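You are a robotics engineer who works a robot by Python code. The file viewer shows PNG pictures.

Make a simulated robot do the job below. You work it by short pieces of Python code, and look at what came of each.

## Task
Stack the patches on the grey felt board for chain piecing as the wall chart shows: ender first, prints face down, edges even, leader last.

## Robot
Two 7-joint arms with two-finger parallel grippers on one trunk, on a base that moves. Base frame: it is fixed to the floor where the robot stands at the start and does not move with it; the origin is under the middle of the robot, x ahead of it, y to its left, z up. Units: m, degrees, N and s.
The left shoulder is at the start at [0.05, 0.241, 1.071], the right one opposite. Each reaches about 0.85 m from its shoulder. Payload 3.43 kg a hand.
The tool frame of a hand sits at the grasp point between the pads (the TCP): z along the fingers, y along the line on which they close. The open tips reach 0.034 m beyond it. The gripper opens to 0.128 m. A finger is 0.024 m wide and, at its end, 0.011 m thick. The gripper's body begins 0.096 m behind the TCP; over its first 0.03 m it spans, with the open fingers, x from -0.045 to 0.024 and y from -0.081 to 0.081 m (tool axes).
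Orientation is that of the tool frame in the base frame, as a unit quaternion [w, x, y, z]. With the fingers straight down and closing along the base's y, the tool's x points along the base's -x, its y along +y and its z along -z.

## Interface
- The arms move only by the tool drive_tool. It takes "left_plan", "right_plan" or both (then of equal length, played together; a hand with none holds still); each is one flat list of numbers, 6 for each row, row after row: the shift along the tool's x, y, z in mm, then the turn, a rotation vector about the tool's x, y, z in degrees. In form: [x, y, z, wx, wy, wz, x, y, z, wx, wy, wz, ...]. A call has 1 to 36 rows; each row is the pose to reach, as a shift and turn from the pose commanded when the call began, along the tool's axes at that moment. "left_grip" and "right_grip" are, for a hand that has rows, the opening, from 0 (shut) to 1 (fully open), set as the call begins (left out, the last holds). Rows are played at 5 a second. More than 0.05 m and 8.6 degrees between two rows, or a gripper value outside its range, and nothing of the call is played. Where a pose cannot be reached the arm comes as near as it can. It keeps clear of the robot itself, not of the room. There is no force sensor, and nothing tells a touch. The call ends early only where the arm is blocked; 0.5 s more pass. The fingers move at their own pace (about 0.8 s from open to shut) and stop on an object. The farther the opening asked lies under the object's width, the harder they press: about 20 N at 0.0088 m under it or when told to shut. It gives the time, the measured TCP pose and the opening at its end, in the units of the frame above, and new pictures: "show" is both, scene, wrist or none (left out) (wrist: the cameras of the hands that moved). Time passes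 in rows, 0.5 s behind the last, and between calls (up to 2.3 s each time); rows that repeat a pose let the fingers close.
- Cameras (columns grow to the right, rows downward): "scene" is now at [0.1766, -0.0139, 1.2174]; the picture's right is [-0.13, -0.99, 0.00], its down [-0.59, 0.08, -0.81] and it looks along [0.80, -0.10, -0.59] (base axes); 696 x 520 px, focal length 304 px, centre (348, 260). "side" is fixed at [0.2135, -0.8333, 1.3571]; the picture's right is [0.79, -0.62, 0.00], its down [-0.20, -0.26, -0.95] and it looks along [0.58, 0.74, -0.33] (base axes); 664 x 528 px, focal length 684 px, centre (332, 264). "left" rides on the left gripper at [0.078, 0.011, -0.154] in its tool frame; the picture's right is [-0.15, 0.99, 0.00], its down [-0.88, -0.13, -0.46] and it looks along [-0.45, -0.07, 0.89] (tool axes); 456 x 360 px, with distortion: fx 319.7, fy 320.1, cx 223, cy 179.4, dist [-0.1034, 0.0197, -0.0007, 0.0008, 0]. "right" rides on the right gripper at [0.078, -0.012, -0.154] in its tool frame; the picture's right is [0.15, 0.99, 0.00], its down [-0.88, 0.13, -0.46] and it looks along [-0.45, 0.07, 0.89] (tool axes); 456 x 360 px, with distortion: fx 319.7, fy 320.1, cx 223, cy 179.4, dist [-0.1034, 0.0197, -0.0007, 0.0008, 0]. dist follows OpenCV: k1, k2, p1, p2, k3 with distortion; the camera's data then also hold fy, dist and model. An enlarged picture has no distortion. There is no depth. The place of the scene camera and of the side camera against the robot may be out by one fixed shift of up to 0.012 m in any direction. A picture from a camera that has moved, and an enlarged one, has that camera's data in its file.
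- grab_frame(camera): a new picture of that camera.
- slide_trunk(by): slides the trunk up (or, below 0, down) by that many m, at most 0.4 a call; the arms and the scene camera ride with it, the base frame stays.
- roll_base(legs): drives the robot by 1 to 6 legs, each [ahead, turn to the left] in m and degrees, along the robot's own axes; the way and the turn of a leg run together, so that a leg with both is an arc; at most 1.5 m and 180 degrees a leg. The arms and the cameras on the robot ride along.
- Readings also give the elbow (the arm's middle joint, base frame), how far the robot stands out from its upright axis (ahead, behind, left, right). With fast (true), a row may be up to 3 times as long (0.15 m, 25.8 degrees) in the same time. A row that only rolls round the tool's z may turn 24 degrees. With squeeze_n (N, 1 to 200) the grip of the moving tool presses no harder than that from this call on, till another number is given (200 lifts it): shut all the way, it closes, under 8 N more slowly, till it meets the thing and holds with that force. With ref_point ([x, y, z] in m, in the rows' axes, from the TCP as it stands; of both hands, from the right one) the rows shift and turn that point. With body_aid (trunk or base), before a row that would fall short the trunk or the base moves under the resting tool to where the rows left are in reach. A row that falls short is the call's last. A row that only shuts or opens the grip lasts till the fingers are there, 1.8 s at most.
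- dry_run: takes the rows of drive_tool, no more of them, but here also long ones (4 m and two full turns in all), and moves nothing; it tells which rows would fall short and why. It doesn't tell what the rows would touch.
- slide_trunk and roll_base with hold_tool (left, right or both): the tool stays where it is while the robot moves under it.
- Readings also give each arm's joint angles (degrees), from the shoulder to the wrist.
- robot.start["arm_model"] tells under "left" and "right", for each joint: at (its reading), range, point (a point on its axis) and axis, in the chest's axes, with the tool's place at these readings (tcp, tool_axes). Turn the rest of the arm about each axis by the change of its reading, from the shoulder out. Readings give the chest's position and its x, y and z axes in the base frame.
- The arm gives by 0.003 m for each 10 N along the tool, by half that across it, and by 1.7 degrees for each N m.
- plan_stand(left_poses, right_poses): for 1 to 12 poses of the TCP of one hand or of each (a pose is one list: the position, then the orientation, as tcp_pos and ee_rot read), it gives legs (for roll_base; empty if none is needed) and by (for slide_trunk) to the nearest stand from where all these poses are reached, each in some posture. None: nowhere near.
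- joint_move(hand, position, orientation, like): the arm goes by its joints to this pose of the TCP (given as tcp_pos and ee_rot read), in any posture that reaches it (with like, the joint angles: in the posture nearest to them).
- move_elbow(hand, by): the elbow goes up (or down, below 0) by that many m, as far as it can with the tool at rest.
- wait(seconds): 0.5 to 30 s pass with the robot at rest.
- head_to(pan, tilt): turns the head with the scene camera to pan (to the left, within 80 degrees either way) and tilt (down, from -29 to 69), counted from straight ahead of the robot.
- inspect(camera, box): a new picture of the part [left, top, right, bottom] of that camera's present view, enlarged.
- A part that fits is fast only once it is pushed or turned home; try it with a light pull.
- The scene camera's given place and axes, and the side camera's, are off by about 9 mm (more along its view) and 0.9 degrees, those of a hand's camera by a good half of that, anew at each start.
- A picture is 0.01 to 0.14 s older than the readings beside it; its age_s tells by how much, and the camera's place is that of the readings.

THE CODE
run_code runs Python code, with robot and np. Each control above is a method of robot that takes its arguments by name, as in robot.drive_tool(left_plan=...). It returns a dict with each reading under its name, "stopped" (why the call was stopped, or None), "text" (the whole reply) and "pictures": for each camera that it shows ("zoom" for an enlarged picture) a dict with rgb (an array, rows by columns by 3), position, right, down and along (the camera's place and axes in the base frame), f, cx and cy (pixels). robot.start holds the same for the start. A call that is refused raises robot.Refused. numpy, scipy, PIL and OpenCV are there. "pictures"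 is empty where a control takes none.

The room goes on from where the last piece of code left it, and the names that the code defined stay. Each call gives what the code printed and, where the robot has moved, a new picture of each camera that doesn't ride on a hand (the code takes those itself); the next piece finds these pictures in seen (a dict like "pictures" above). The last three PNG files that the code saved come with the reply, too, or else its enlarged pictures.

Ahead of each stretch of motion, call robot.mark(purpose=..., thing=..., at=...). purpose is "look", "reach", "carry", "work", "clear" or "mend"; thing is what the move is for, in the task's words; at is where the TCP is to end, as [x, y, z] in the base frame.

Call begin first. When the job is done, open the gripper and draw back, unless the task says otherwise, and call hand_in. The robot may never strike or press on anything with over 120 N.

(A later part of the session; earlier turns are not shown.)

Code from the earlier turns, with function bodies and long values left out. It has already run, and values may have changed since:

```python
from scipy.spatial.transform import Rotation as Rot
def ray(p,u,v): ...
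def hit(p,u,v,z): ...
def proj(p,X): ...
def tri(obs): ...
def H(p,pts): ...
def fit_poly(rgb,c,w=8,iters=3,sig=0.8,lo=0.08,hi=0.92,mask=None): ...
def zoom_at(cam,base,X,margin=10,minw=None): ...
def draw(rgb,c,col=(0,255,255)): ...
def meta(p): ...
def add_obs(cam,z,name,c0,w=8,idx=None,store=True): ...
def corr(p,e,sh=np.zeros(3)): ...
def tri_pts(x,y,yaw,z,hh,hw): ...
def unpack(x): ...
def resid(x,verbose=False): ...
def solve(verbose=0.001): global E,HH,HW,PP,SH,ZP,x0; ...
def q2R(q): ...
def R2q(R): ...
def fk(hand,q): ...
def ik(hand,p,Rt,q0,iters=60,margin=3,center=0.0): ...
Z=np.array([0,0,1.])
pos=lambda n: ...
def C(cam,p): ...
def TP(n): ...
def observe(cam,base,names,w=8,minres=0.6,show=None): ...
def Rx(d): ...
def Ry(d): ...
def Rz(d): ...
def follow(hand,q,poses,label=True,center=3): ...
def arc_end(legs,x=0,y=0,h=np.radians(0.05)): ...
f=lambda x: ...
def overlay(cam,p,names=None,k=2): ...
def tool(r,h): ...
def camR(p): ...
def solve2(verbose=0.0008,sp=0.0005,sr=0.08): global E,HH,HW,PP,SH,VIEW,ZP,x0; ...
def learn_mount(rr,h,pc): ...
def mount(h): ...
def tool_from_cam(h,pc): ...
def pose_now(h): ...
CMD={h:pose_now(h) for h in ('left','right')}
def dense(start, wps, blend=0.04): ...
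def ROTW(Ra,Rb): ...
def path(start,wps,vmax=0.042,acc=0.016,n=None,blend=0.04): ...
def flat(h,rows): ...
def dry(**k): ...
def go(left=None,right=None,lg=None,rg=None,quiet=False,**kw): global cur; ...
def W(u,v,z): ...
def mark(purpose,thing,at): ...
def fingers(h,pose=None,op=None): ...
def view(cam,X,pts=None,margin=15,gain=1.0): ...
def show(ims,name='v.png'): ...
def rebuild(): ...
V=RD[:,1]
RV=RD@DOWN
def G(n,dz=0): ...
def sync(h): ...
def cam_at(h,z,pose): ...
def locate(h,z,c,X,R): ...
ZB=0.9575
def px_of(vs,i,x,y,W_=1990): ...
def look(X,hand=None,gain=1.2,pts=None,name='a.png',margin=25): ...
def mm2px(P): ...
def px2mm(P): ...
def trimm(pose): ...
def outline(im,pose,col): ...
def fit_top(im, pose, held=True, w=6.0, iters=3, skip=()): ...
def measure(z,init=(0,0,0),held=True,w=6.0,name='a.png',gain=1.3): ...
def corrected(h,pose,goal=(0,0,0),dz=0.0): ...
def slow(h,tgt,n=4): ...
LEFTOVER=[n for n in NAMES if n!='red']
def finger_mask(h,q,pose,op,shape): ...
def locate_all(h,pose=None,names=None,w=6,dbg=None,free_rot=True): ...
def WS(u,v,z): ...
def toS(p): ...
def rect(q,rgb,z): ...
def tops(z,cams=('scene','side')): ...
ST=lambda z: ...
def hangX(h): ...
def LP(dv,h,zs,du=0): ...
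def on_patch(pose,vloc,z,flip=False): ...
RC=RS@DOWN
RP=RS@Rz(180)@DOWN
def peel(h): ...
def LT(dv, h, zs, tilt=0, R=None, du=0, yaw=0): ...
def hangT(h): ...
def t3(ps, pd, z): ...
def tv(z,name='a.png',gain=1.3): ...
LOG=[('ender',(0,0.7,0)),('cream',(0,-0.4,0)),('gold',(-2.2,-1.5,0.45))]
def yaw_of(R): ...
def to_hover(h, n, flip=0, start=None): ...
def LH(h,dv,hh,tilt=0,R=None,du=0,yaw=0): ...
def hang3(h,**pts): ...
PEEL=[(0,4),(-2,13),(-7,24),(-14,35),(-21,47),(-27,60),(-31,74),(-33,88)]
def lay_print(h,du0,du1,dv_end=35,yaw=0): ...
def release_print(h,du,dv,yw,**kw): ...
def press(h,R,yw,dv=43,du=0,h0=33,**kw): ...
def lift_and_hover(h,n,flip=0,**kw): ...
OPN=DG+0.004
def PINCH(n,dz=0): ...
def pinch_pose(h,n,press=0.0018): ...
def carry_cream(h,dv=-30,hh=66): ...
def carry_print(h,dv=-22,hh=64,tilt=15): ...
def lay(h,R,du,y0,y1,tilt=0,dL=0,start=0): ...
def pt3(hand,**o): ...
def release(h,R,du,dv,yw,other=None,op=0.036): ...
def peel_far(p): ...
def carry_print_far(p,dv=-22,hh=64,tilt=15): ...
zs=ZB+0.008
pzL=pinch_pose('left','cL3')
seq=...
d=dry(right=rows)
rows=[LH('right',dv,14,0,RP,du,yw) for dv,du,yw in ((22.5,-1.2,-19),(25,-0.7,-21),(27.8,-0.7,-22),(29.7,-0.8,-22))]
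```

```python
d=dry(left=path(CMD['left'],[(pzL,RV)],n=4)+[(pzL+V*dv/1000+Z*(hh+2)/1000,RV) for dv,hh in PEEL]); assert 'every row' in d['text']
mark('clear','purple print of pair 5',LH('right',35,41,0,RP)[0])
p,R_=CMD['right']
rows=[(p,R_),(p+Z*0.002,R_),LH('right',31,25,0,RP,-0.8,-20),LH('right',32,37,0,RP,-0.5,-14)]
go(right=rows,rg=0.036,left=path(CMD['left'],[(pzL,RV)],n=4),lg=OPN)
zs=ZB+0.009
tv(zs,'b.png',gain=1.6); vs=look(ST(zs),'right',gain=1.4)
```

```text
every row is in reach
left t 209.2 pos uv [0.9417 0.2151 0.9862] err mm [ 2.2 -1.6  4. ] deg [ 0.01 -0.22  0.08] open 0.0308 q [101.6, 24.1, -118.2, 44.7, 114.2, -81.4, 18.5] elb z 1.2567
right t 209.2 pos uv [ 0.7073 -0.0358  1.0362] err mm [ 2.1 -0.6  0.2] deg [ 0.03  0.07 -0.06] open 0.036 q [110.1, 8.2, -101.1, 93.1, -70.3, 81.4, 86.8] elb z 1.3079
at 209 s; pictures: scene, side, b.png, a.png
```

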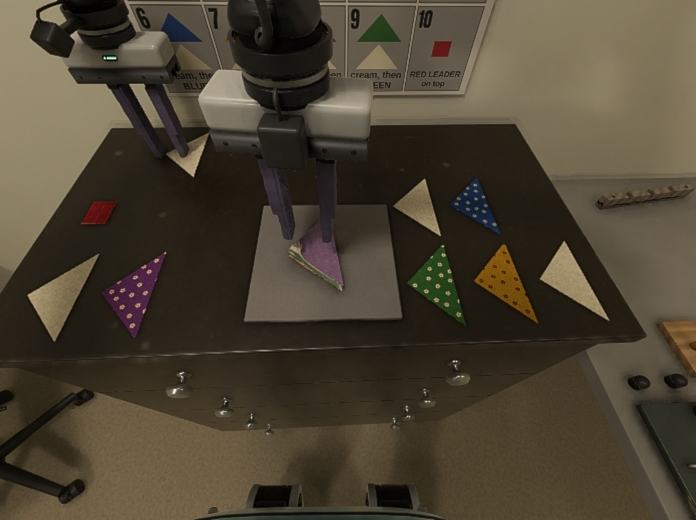

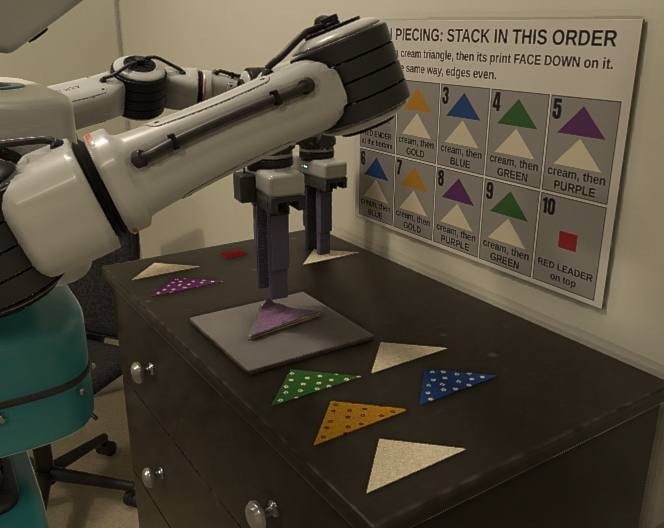

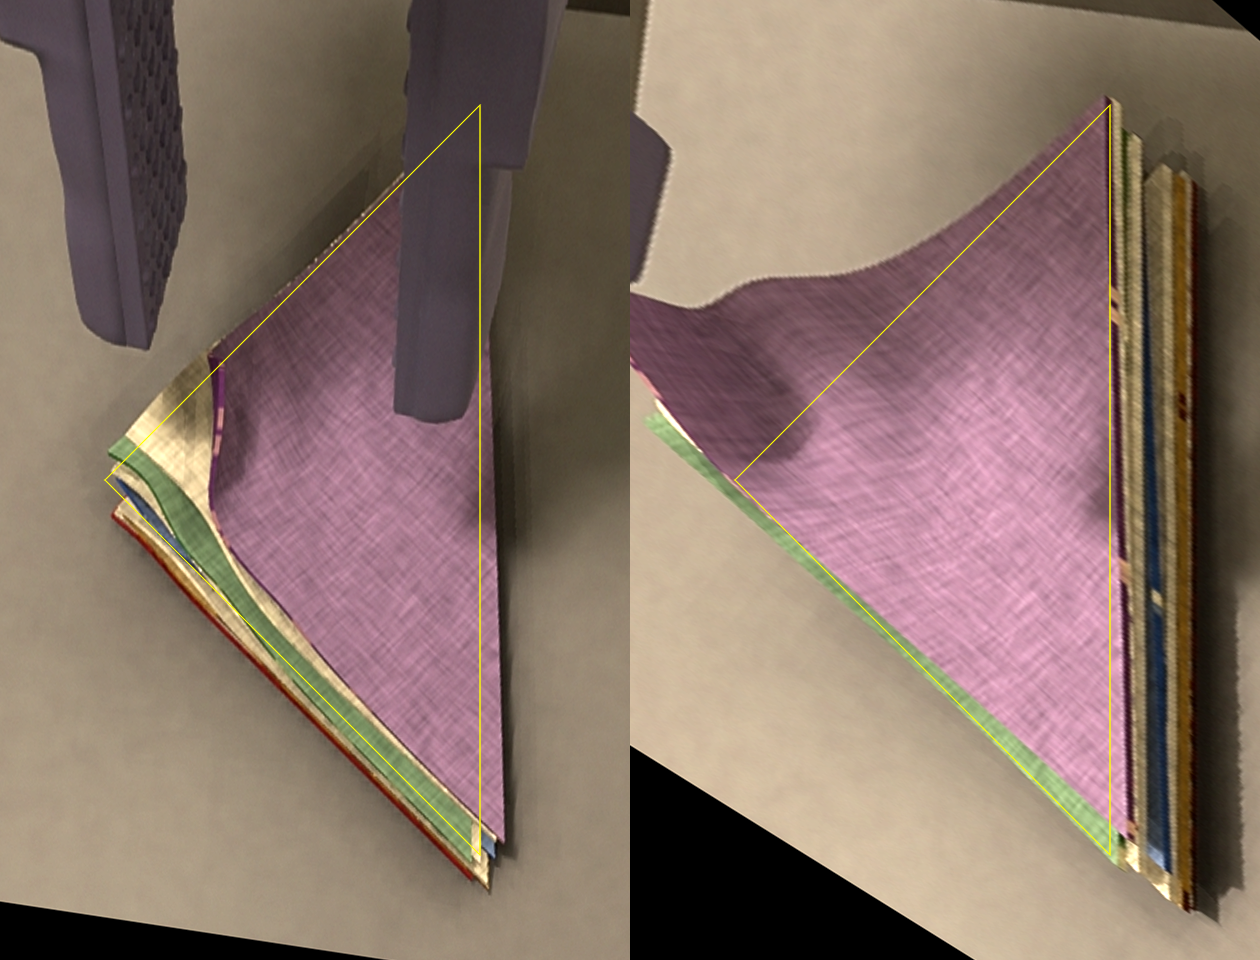

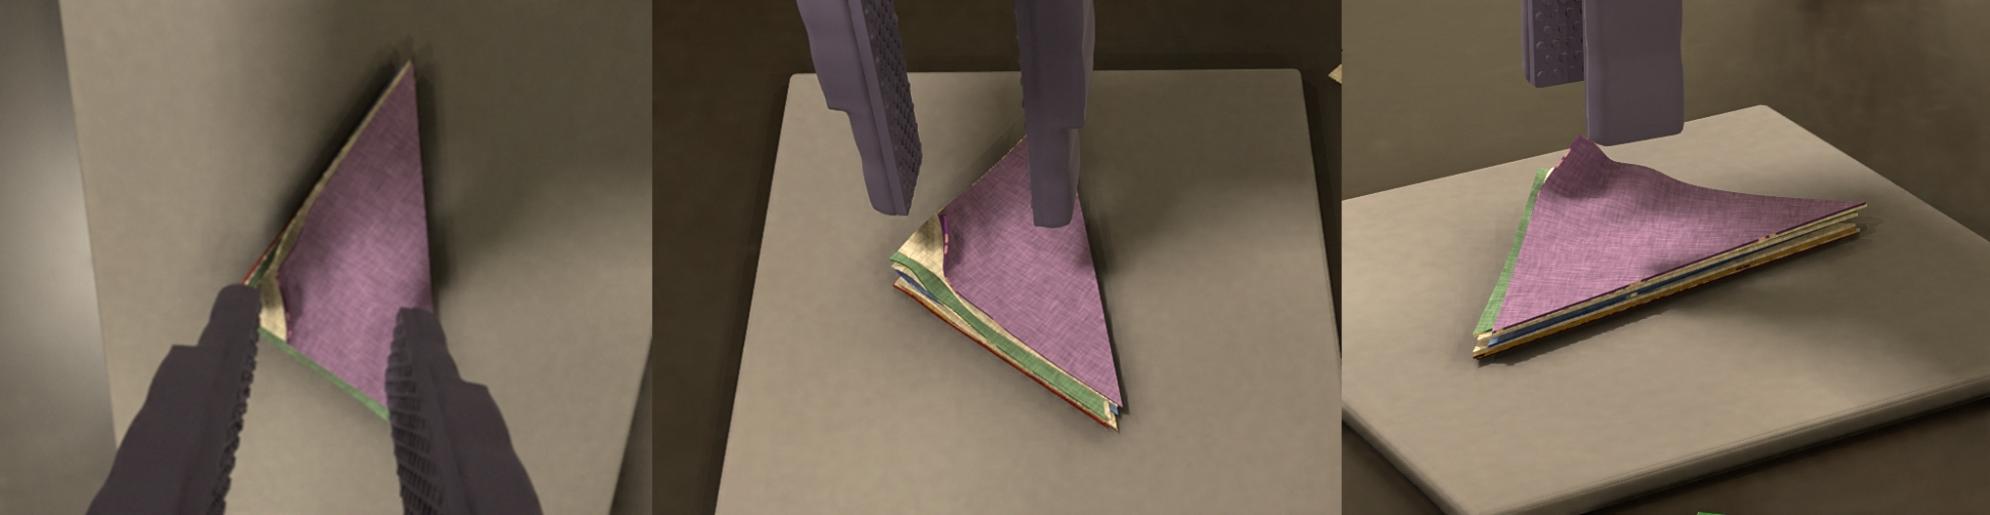

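```python
mark('work','purple print: smooth its point flat',LH('right',44,-1,0,RP,0,0)[0])
rows=[LH('right',a,b,0,RP,c,y) for a,b,c,y in ((29.5,36,0,-10),(27.5,34,0.5,-6),(26.5,30,1,-3),(27,24,1,-1),(30.5,19.5,1,0),(35,16,1,0),(39.5,12,1,0),(42.3,7,1,-0.3),(43.5,2.5,1,-1),(43.8,-0.8,1,-1.6))]
go(right=rows,left=[(pzL,RV)],rg=0.0,lg=0.0)
LEFTOVER.remove('cL3')
m=measure(zs+0.001,(1,0,1.5),w=4,gain=1.6)
X=np.array([*TP('cL3')]); show([view('left',X,None,gain=1.2,margin=20)[1],view('scene',X,None,gain=1.2,margin=20)[1]],'c.png')
```

```text
left t 211.4 pos uv [0.9409 0.215  0.9839] err mm [ 1.4 -1.7  1.6] deg [-0.23 -0.43  0.07] open 0.0021 q [101.6, 24.3, -118.1, 44.9, 114.2, -81.2, 18.5] elb z 1.2567
right t 211.4 pos uv [ 0.7066 -0.0239  0.9993] err mm [ 1.2 -0.6  0.1] deg [ 0.06 -0.06  0.19] open 0.0 q [105.7, 6.0, -102.4, 92.5, -74.6, 79.0, 76.1] elb z 1.2893
scene u,v,yaw [0.3  0.47 0.83] inliers [1.0, 0.87, 0.89]
side u,v,yaw [0.32 0.05 0.67] inliers [0.76, 1.0, 1.0]
at 211 s; pictures: scene, side, a.png, c.png
```

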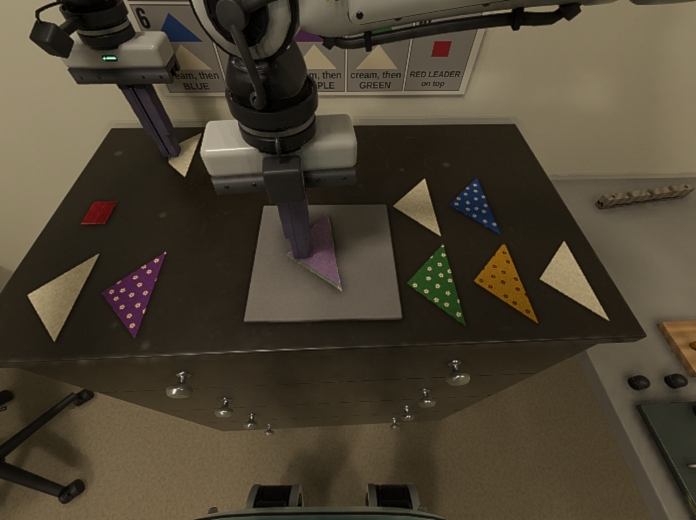

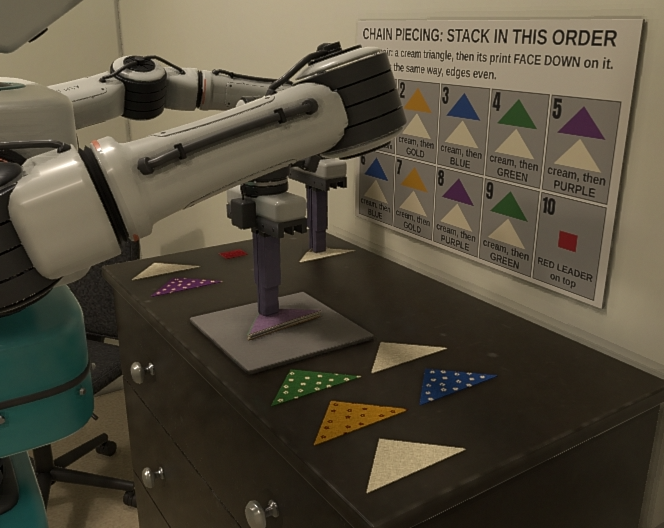

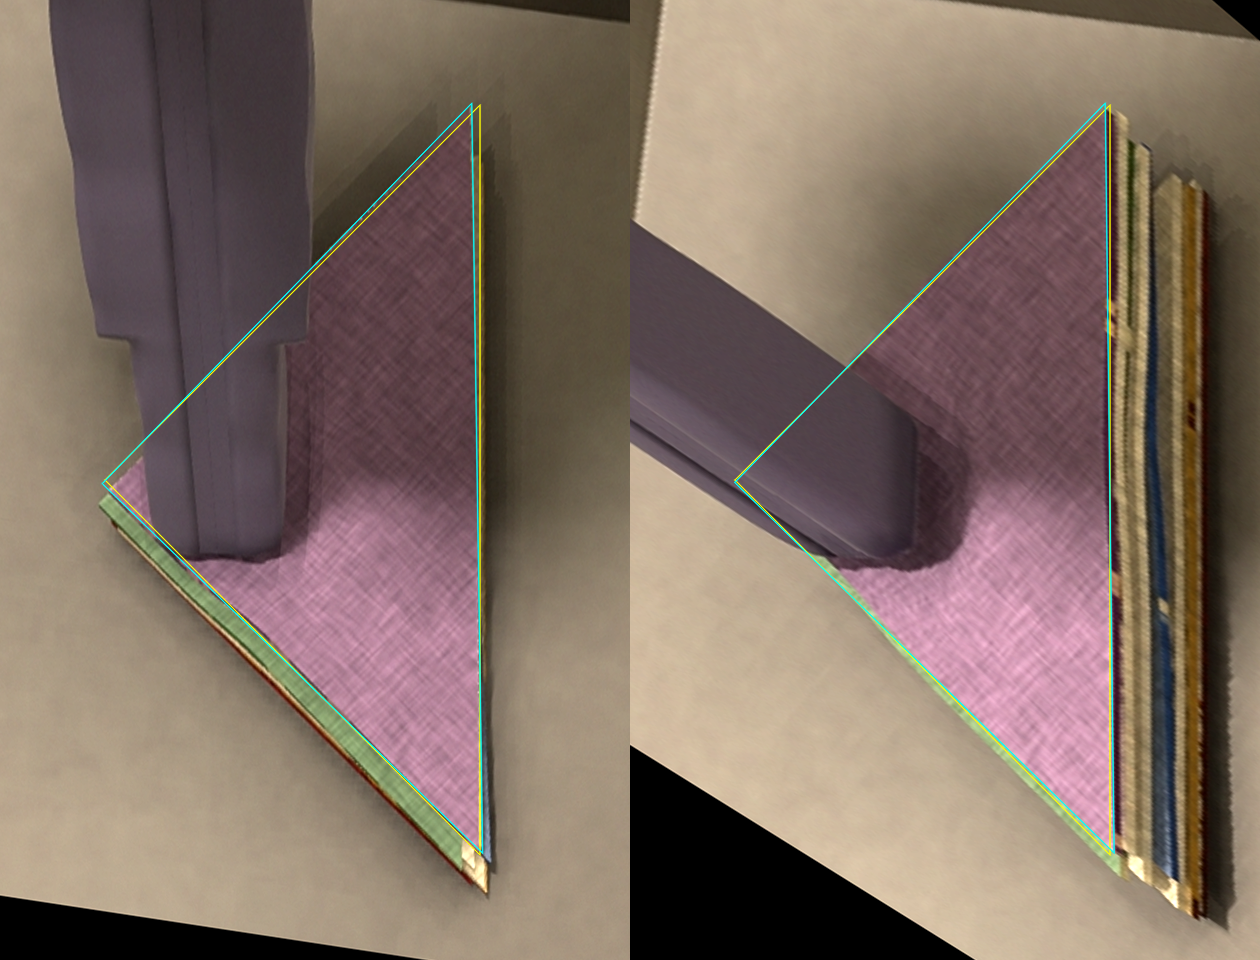

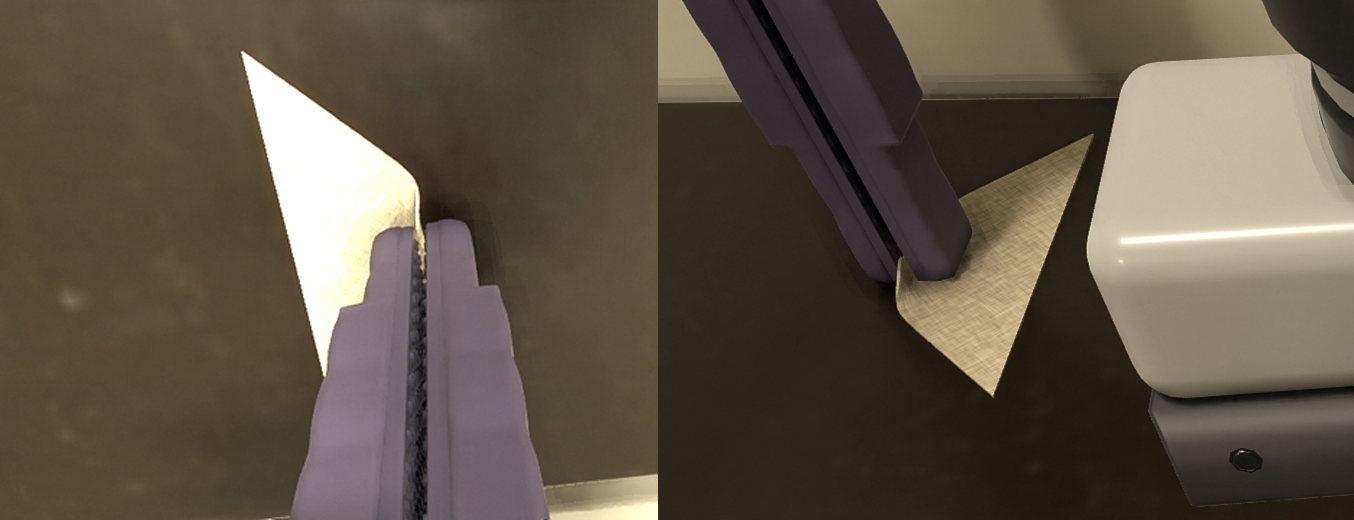

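```python
LOG.append(('purple',(0.3,0.3,0.75)))
def swap(hfree,n,hcarry,rc,thing,gap=0.285):
    # hfree leaves the stack for patch n; hcarry brings its patch with the rows rc
    p,R=CMD[hfree]; first=[(p+Z*0.004,R),(p+Z*0.016,R)]
    flip=np.degrees(Rot.from_matrix(RV@R.T).as_rotvec()[2]); flip=flip%360 if abs(flip)>90 else 0
    rf=to_hover(hfree,n,flip,start=first[-1]) if isinstance(n,str) else n(first[-1])
    for pad in range(0,18):
        a=[CMD[hcarry]]*pad+rc; N=max(len(a),len(rf)); A=a+[a[-1]]*(N-len(a)); B=rf+[rf[-1]]*(N-len(rf))
        dm=min(np.linalg.norm((x[0]-y[0])[:2]) for x,y in list(zip(A,B))[pad+6:]); dend=np.linalg.norm((A[-1][0]-B[-1][0])[:2])
        if dm>=min(gap,dend-0.005): break
    print('flip',flip,'pad',pad,'rows',len(a),len(rf),'min gap',round(dm,3),'end gap',round(dend,3))
    return first,rf,a
rc=carry_cream('left')
first,rf,a=swap('right','blueR','left',rc,'')
d=dry(right=first+rf,left=[CMD['left']]*2+a); assert 'every row' in d['text']
```

```text
flip 175.16 pad 2 rows 23 24 min gap 0.188 end gap 0.19
every row is in reach
at 211 s; pictures: scene, side
```

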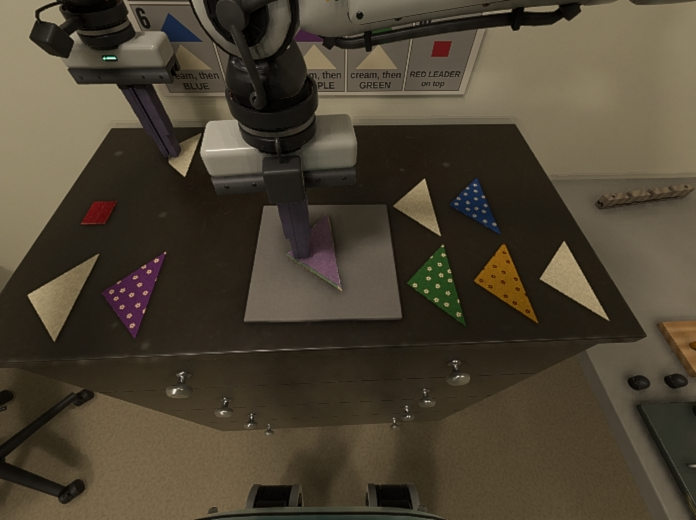

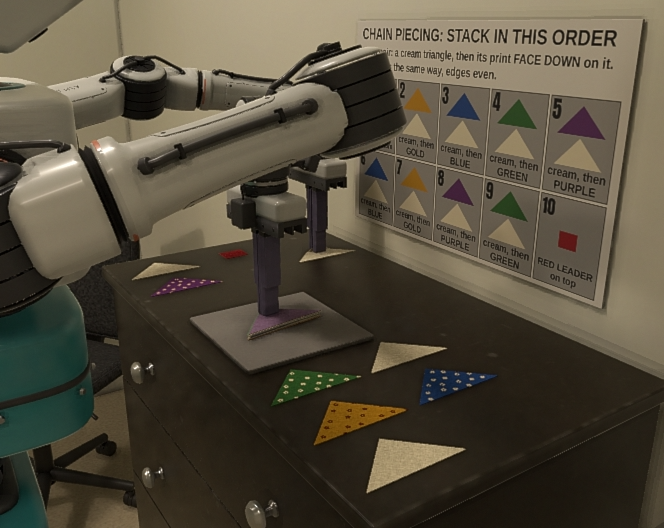

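```python
a=[CMD['left']]*5+rc
d=dry(right=first+rf,left=[CMD['left']]*2+a); assert 'every row' in d['text']
mark('carry','cream triangle of pair 6',rc[-1][0])
go(right=first,quiet=True)
go(right=rf,left=a,rg=OPN)
tv(zs,'b.png',gain=1.6)
vs=look(hangT('left'),'left',margin=10)
```

```text
every row is in reach
left t 217.8 pos uv [ 0.7127 -0.0949  1.0669] err mm [ 0.8 -0.3 -1.1] deg [-0.   -0.1   0.19] open 0.0021 q [122.4, 3.9, -110.6, 88.4, 123.9, -75.6, 83.1] elb z 1.3666
right t 217.8 pos uv [ 0.8024 -0.2621  0.9915] err mm [ 1.5  0.3 -2.1] deg [ 0.08 -0.02  0.03] open 0.031 q [94.7, 38.4, -92.7, 89.5, -86.2, 90.1, -131.3] elb z 1.2254
at 219 s; pictures: scene, side, b.png, a.png
```

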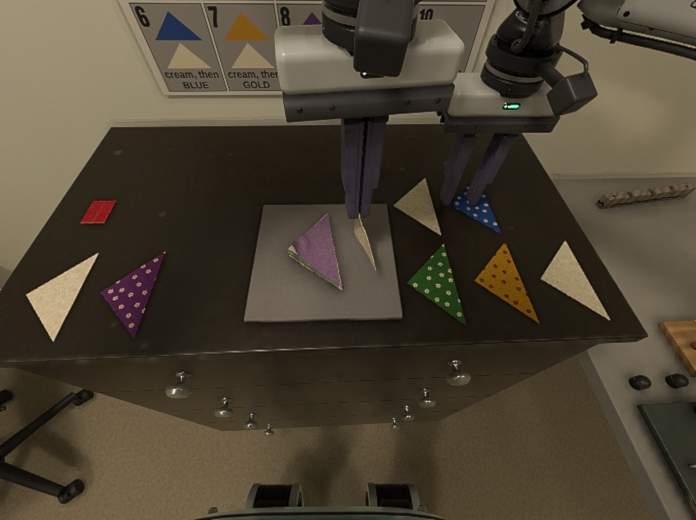

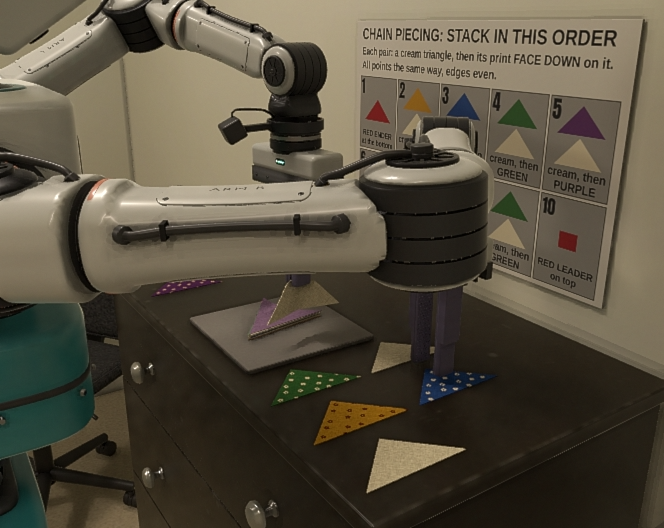

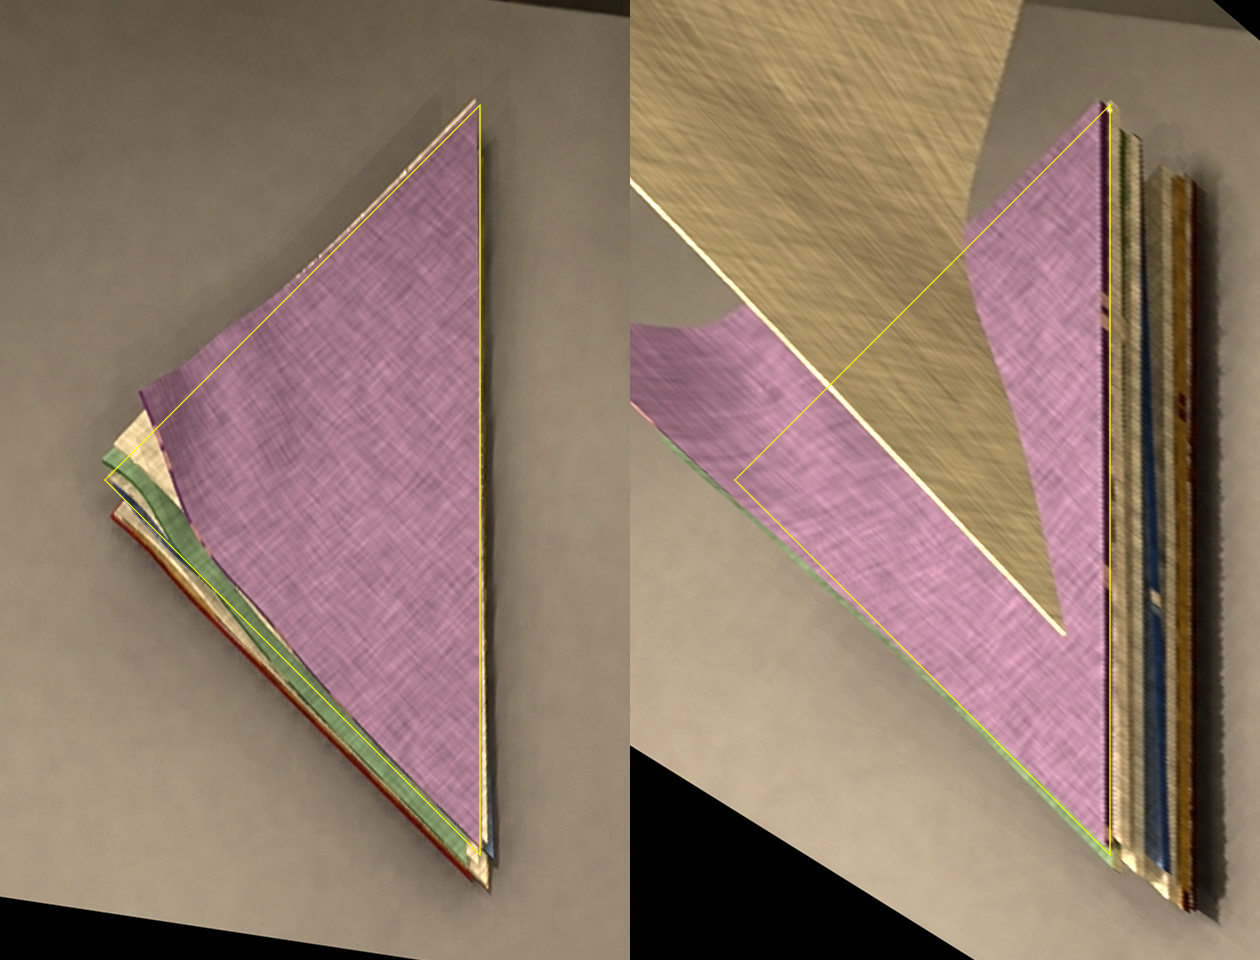

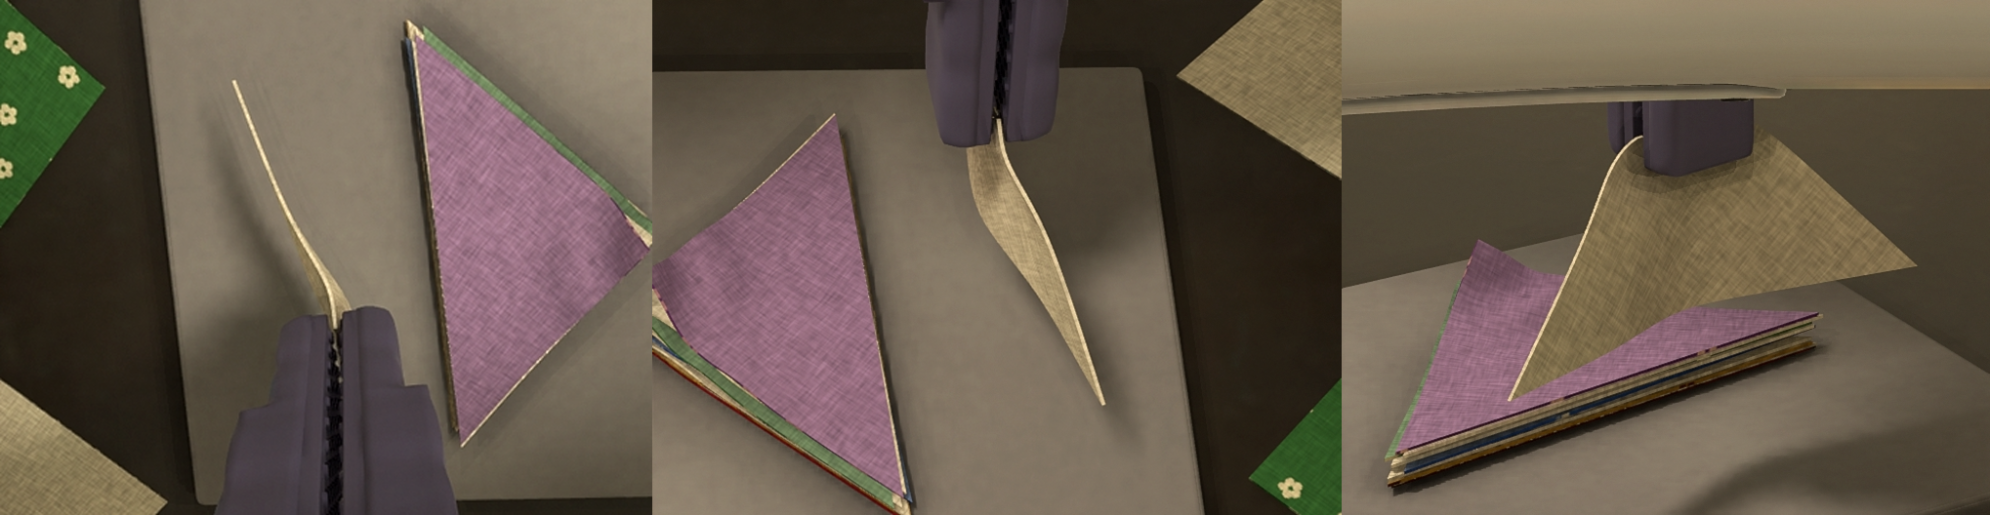

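```python
hang3('left',near={'s':(1104,405),'d':(1509,401),'h':(234,81)},far={'d':(1917,265)},mid={'s':(975,200),'d':(1680,307)})
pt3('left',s=(656,270),d=(1479,240))
pzR=pinch_pose('right','blueR')
```

```text
near [-60.8 -16.6 -36.7] dist 73 res [0.5 0.8 1.1]
far [([27.0, -48.0, -19.0], 58), ([33.0, -41.0, -22.0], 57), ([39.0, -34.0, -26.0], 58), ([45.0, -27.0, -30.0], 60), ([51.0, -20.0, -34.0], 64), ([57.0, -13.0, -38.0], 70), ([63.0, -6.0, -42.0], 76), ([69.0, 1.0, -45.0], 83)]
mid [  0.6   2.8 -36.8] dist 37 res [1.5 1.5]
[-1.6 51.7 20.6] [0.3 0.3]
right true-cmd mm [ 1.53  1.15 -1.05] deg [-0.01 -0.01 -0.11] n 99 med px 0.12
at 221 s; pictures: none, as the robot has not moved
```

```python
seq=((-27,57),(-22,47),(-16,39),(-9,33),(-2,29),(5,25),(12,21),(18,17.5),(22,15),(23.5,14))
mark('carry','cream triangle of pair 6',LH('left',31,14,0,RC)[0])
go(left=[LH('left',dv,hh,0,RC,0.0,-min(3,1+i)) for i,(dv,hh) in enumerate(seq)])
tv(zs+0.001,gain=1.3)
```

```text
left t 223.0 pos uv [ 0.7068 -0.0425  1.0148] err mm [ 1.  -1.  -1.2] deg [-0.03 -0.09  0.33] open 0.0021 q [120.1, 12.3, -115.9, 100.4, 117.5, -68.5, 82.2] elb z 1.3527
at 223 s; pictures: scene, side, a.png
```

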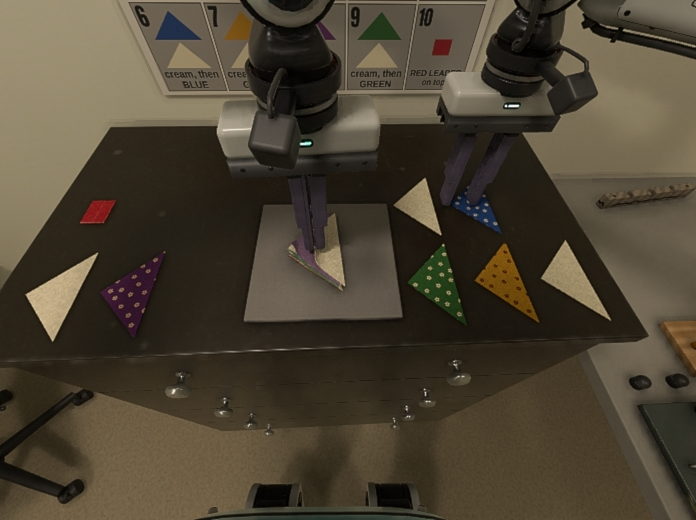

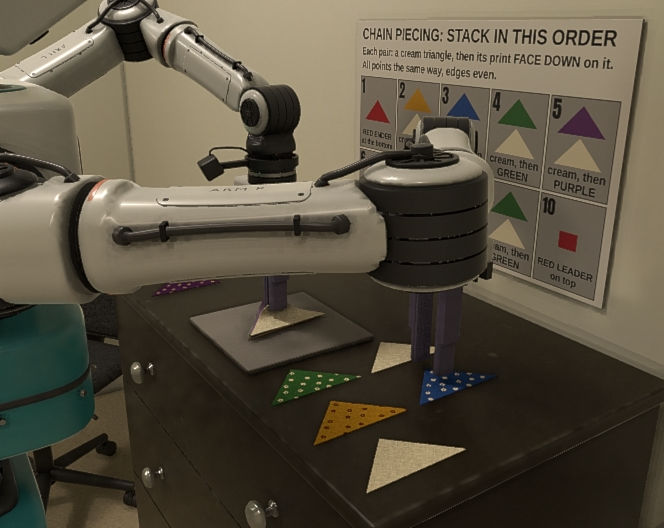

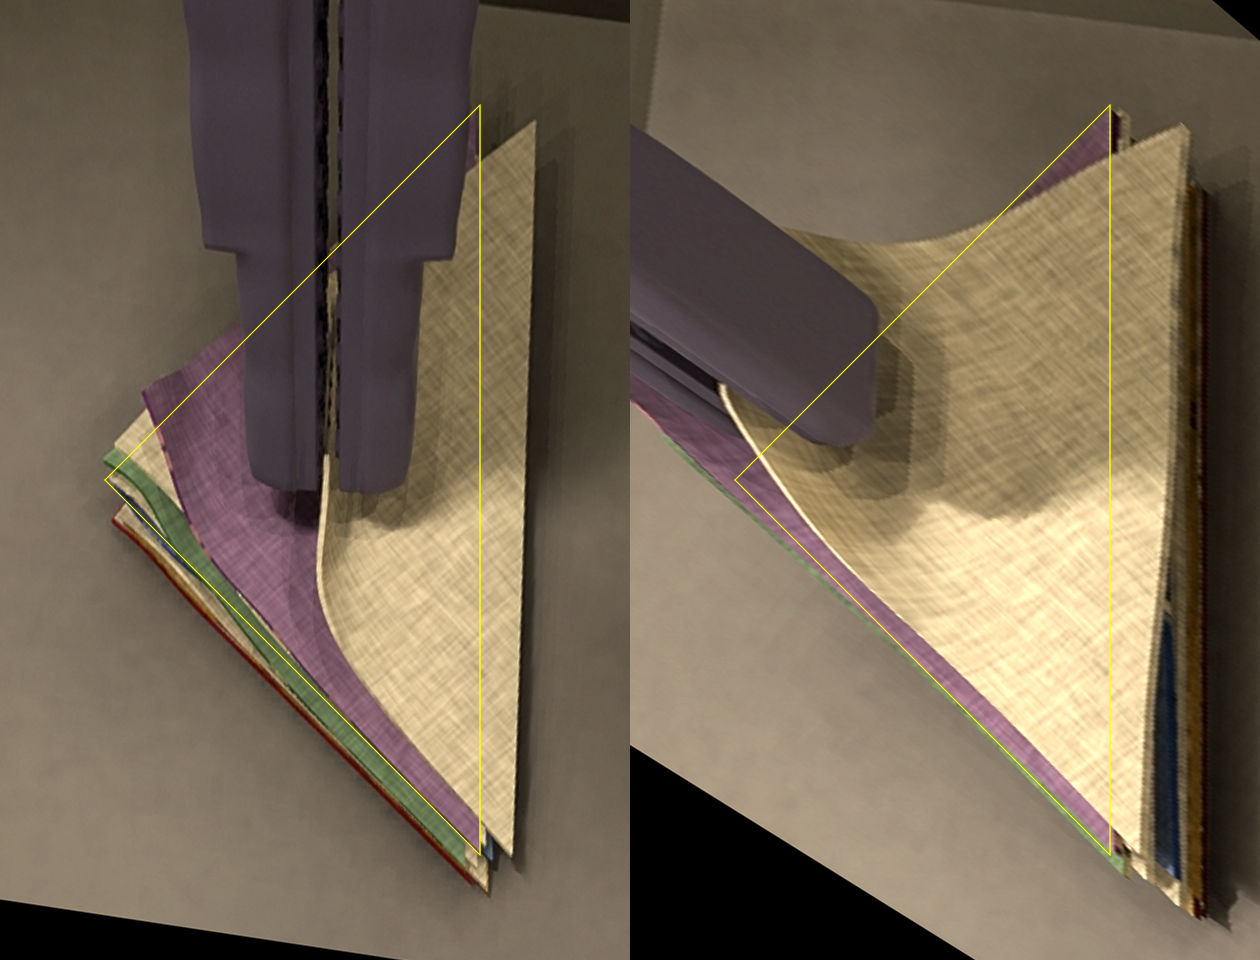

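```python
go(left=[LH('left',dv,14,0,RC,0.0,y) for dv,y in ((25.8,-2),(28.5,-0.7),(30.3,0))])
tv(zs+0.001,gain=1.3)
```

```text
left t 224.0 pos uv [ 0.7069 -0.035   1.0143] err mm [ 1.8 -0.3 -1.7] deg [-0.07 -0.2   0.25] open 0.0021 q [120.7, 13.4, -116.3, 101.8, 117.4, -68.1, 85.0] elb z 1.3524
at 224 s; pictures: scene, side, a.png
```

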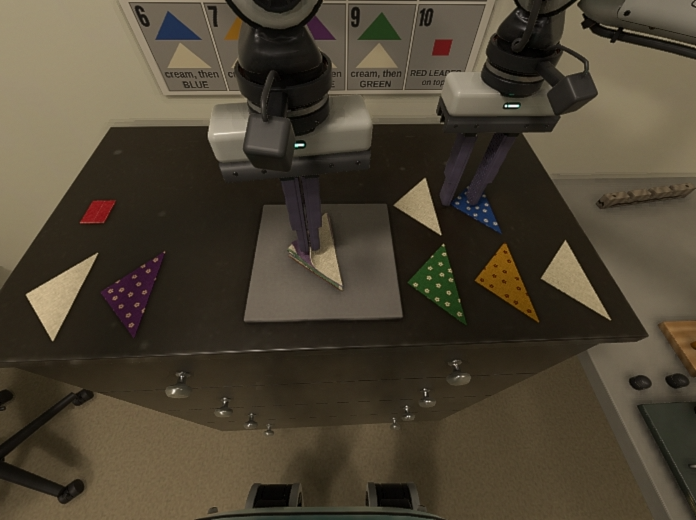

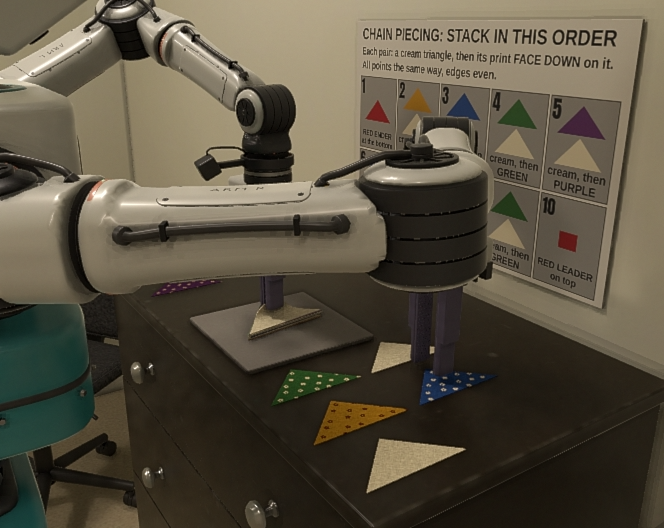

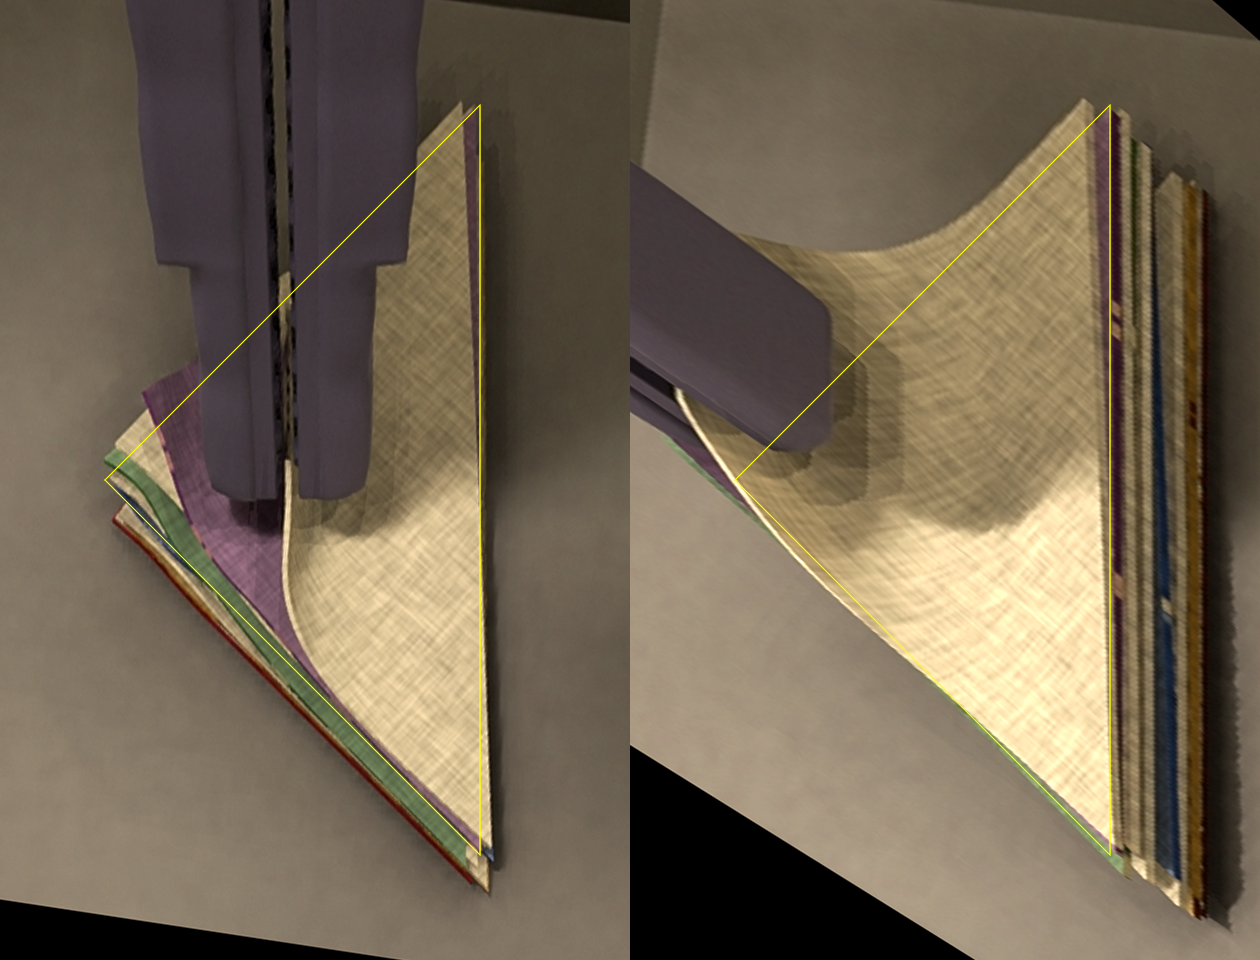

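```python
go(left=[LH('left',29.7,13.5,0,RC,0.8,-3)],quiet=True)
tv(zs+0.001,'c.png',gain=1.3)
d=dry(right=path(CMD['right'],[(pzR,RV)],n=4)+[(pzR+V*dv/1000+Z*(hh+2)/1000,RV) for dv,hh in PEEL[:5]]); assert 'every row' in d['text']
mark('clear','cream triangle of pair 6',LH('left',35,41,0,RC)[0])
release('left',RC,0.8,29.7,-3,other=pzR,op=0.032)
zs=ZB+0.010
tv(zs,'b.png'); vs=look(ST(zs),'left')
```

```text
every row is in reach
left t 225.9 pos uv [ 0.7072 -0.031   1.0425] err mm [ 1.8 -0.7 -0.5] deg [-0.12 -0.3   0.1 ] open 0.032 q [122.8, 14.7, -114.3, 101.3, 119.6, -71.2, 80.6] elb z 1.3644
right t 225.9 pos uv [ 0.8022 -0.2619  0.9868] err mm [2.8 1.7 4. ] deg [ 0.01 -0.31 -0.01] open 0.031 q [93.9, 38.8, -93.0, 90.2, -87.1, 89.2, -131.0] elb z 1.222
at 226 s; pictures: scene, side, c.png, b.png, a.png
```

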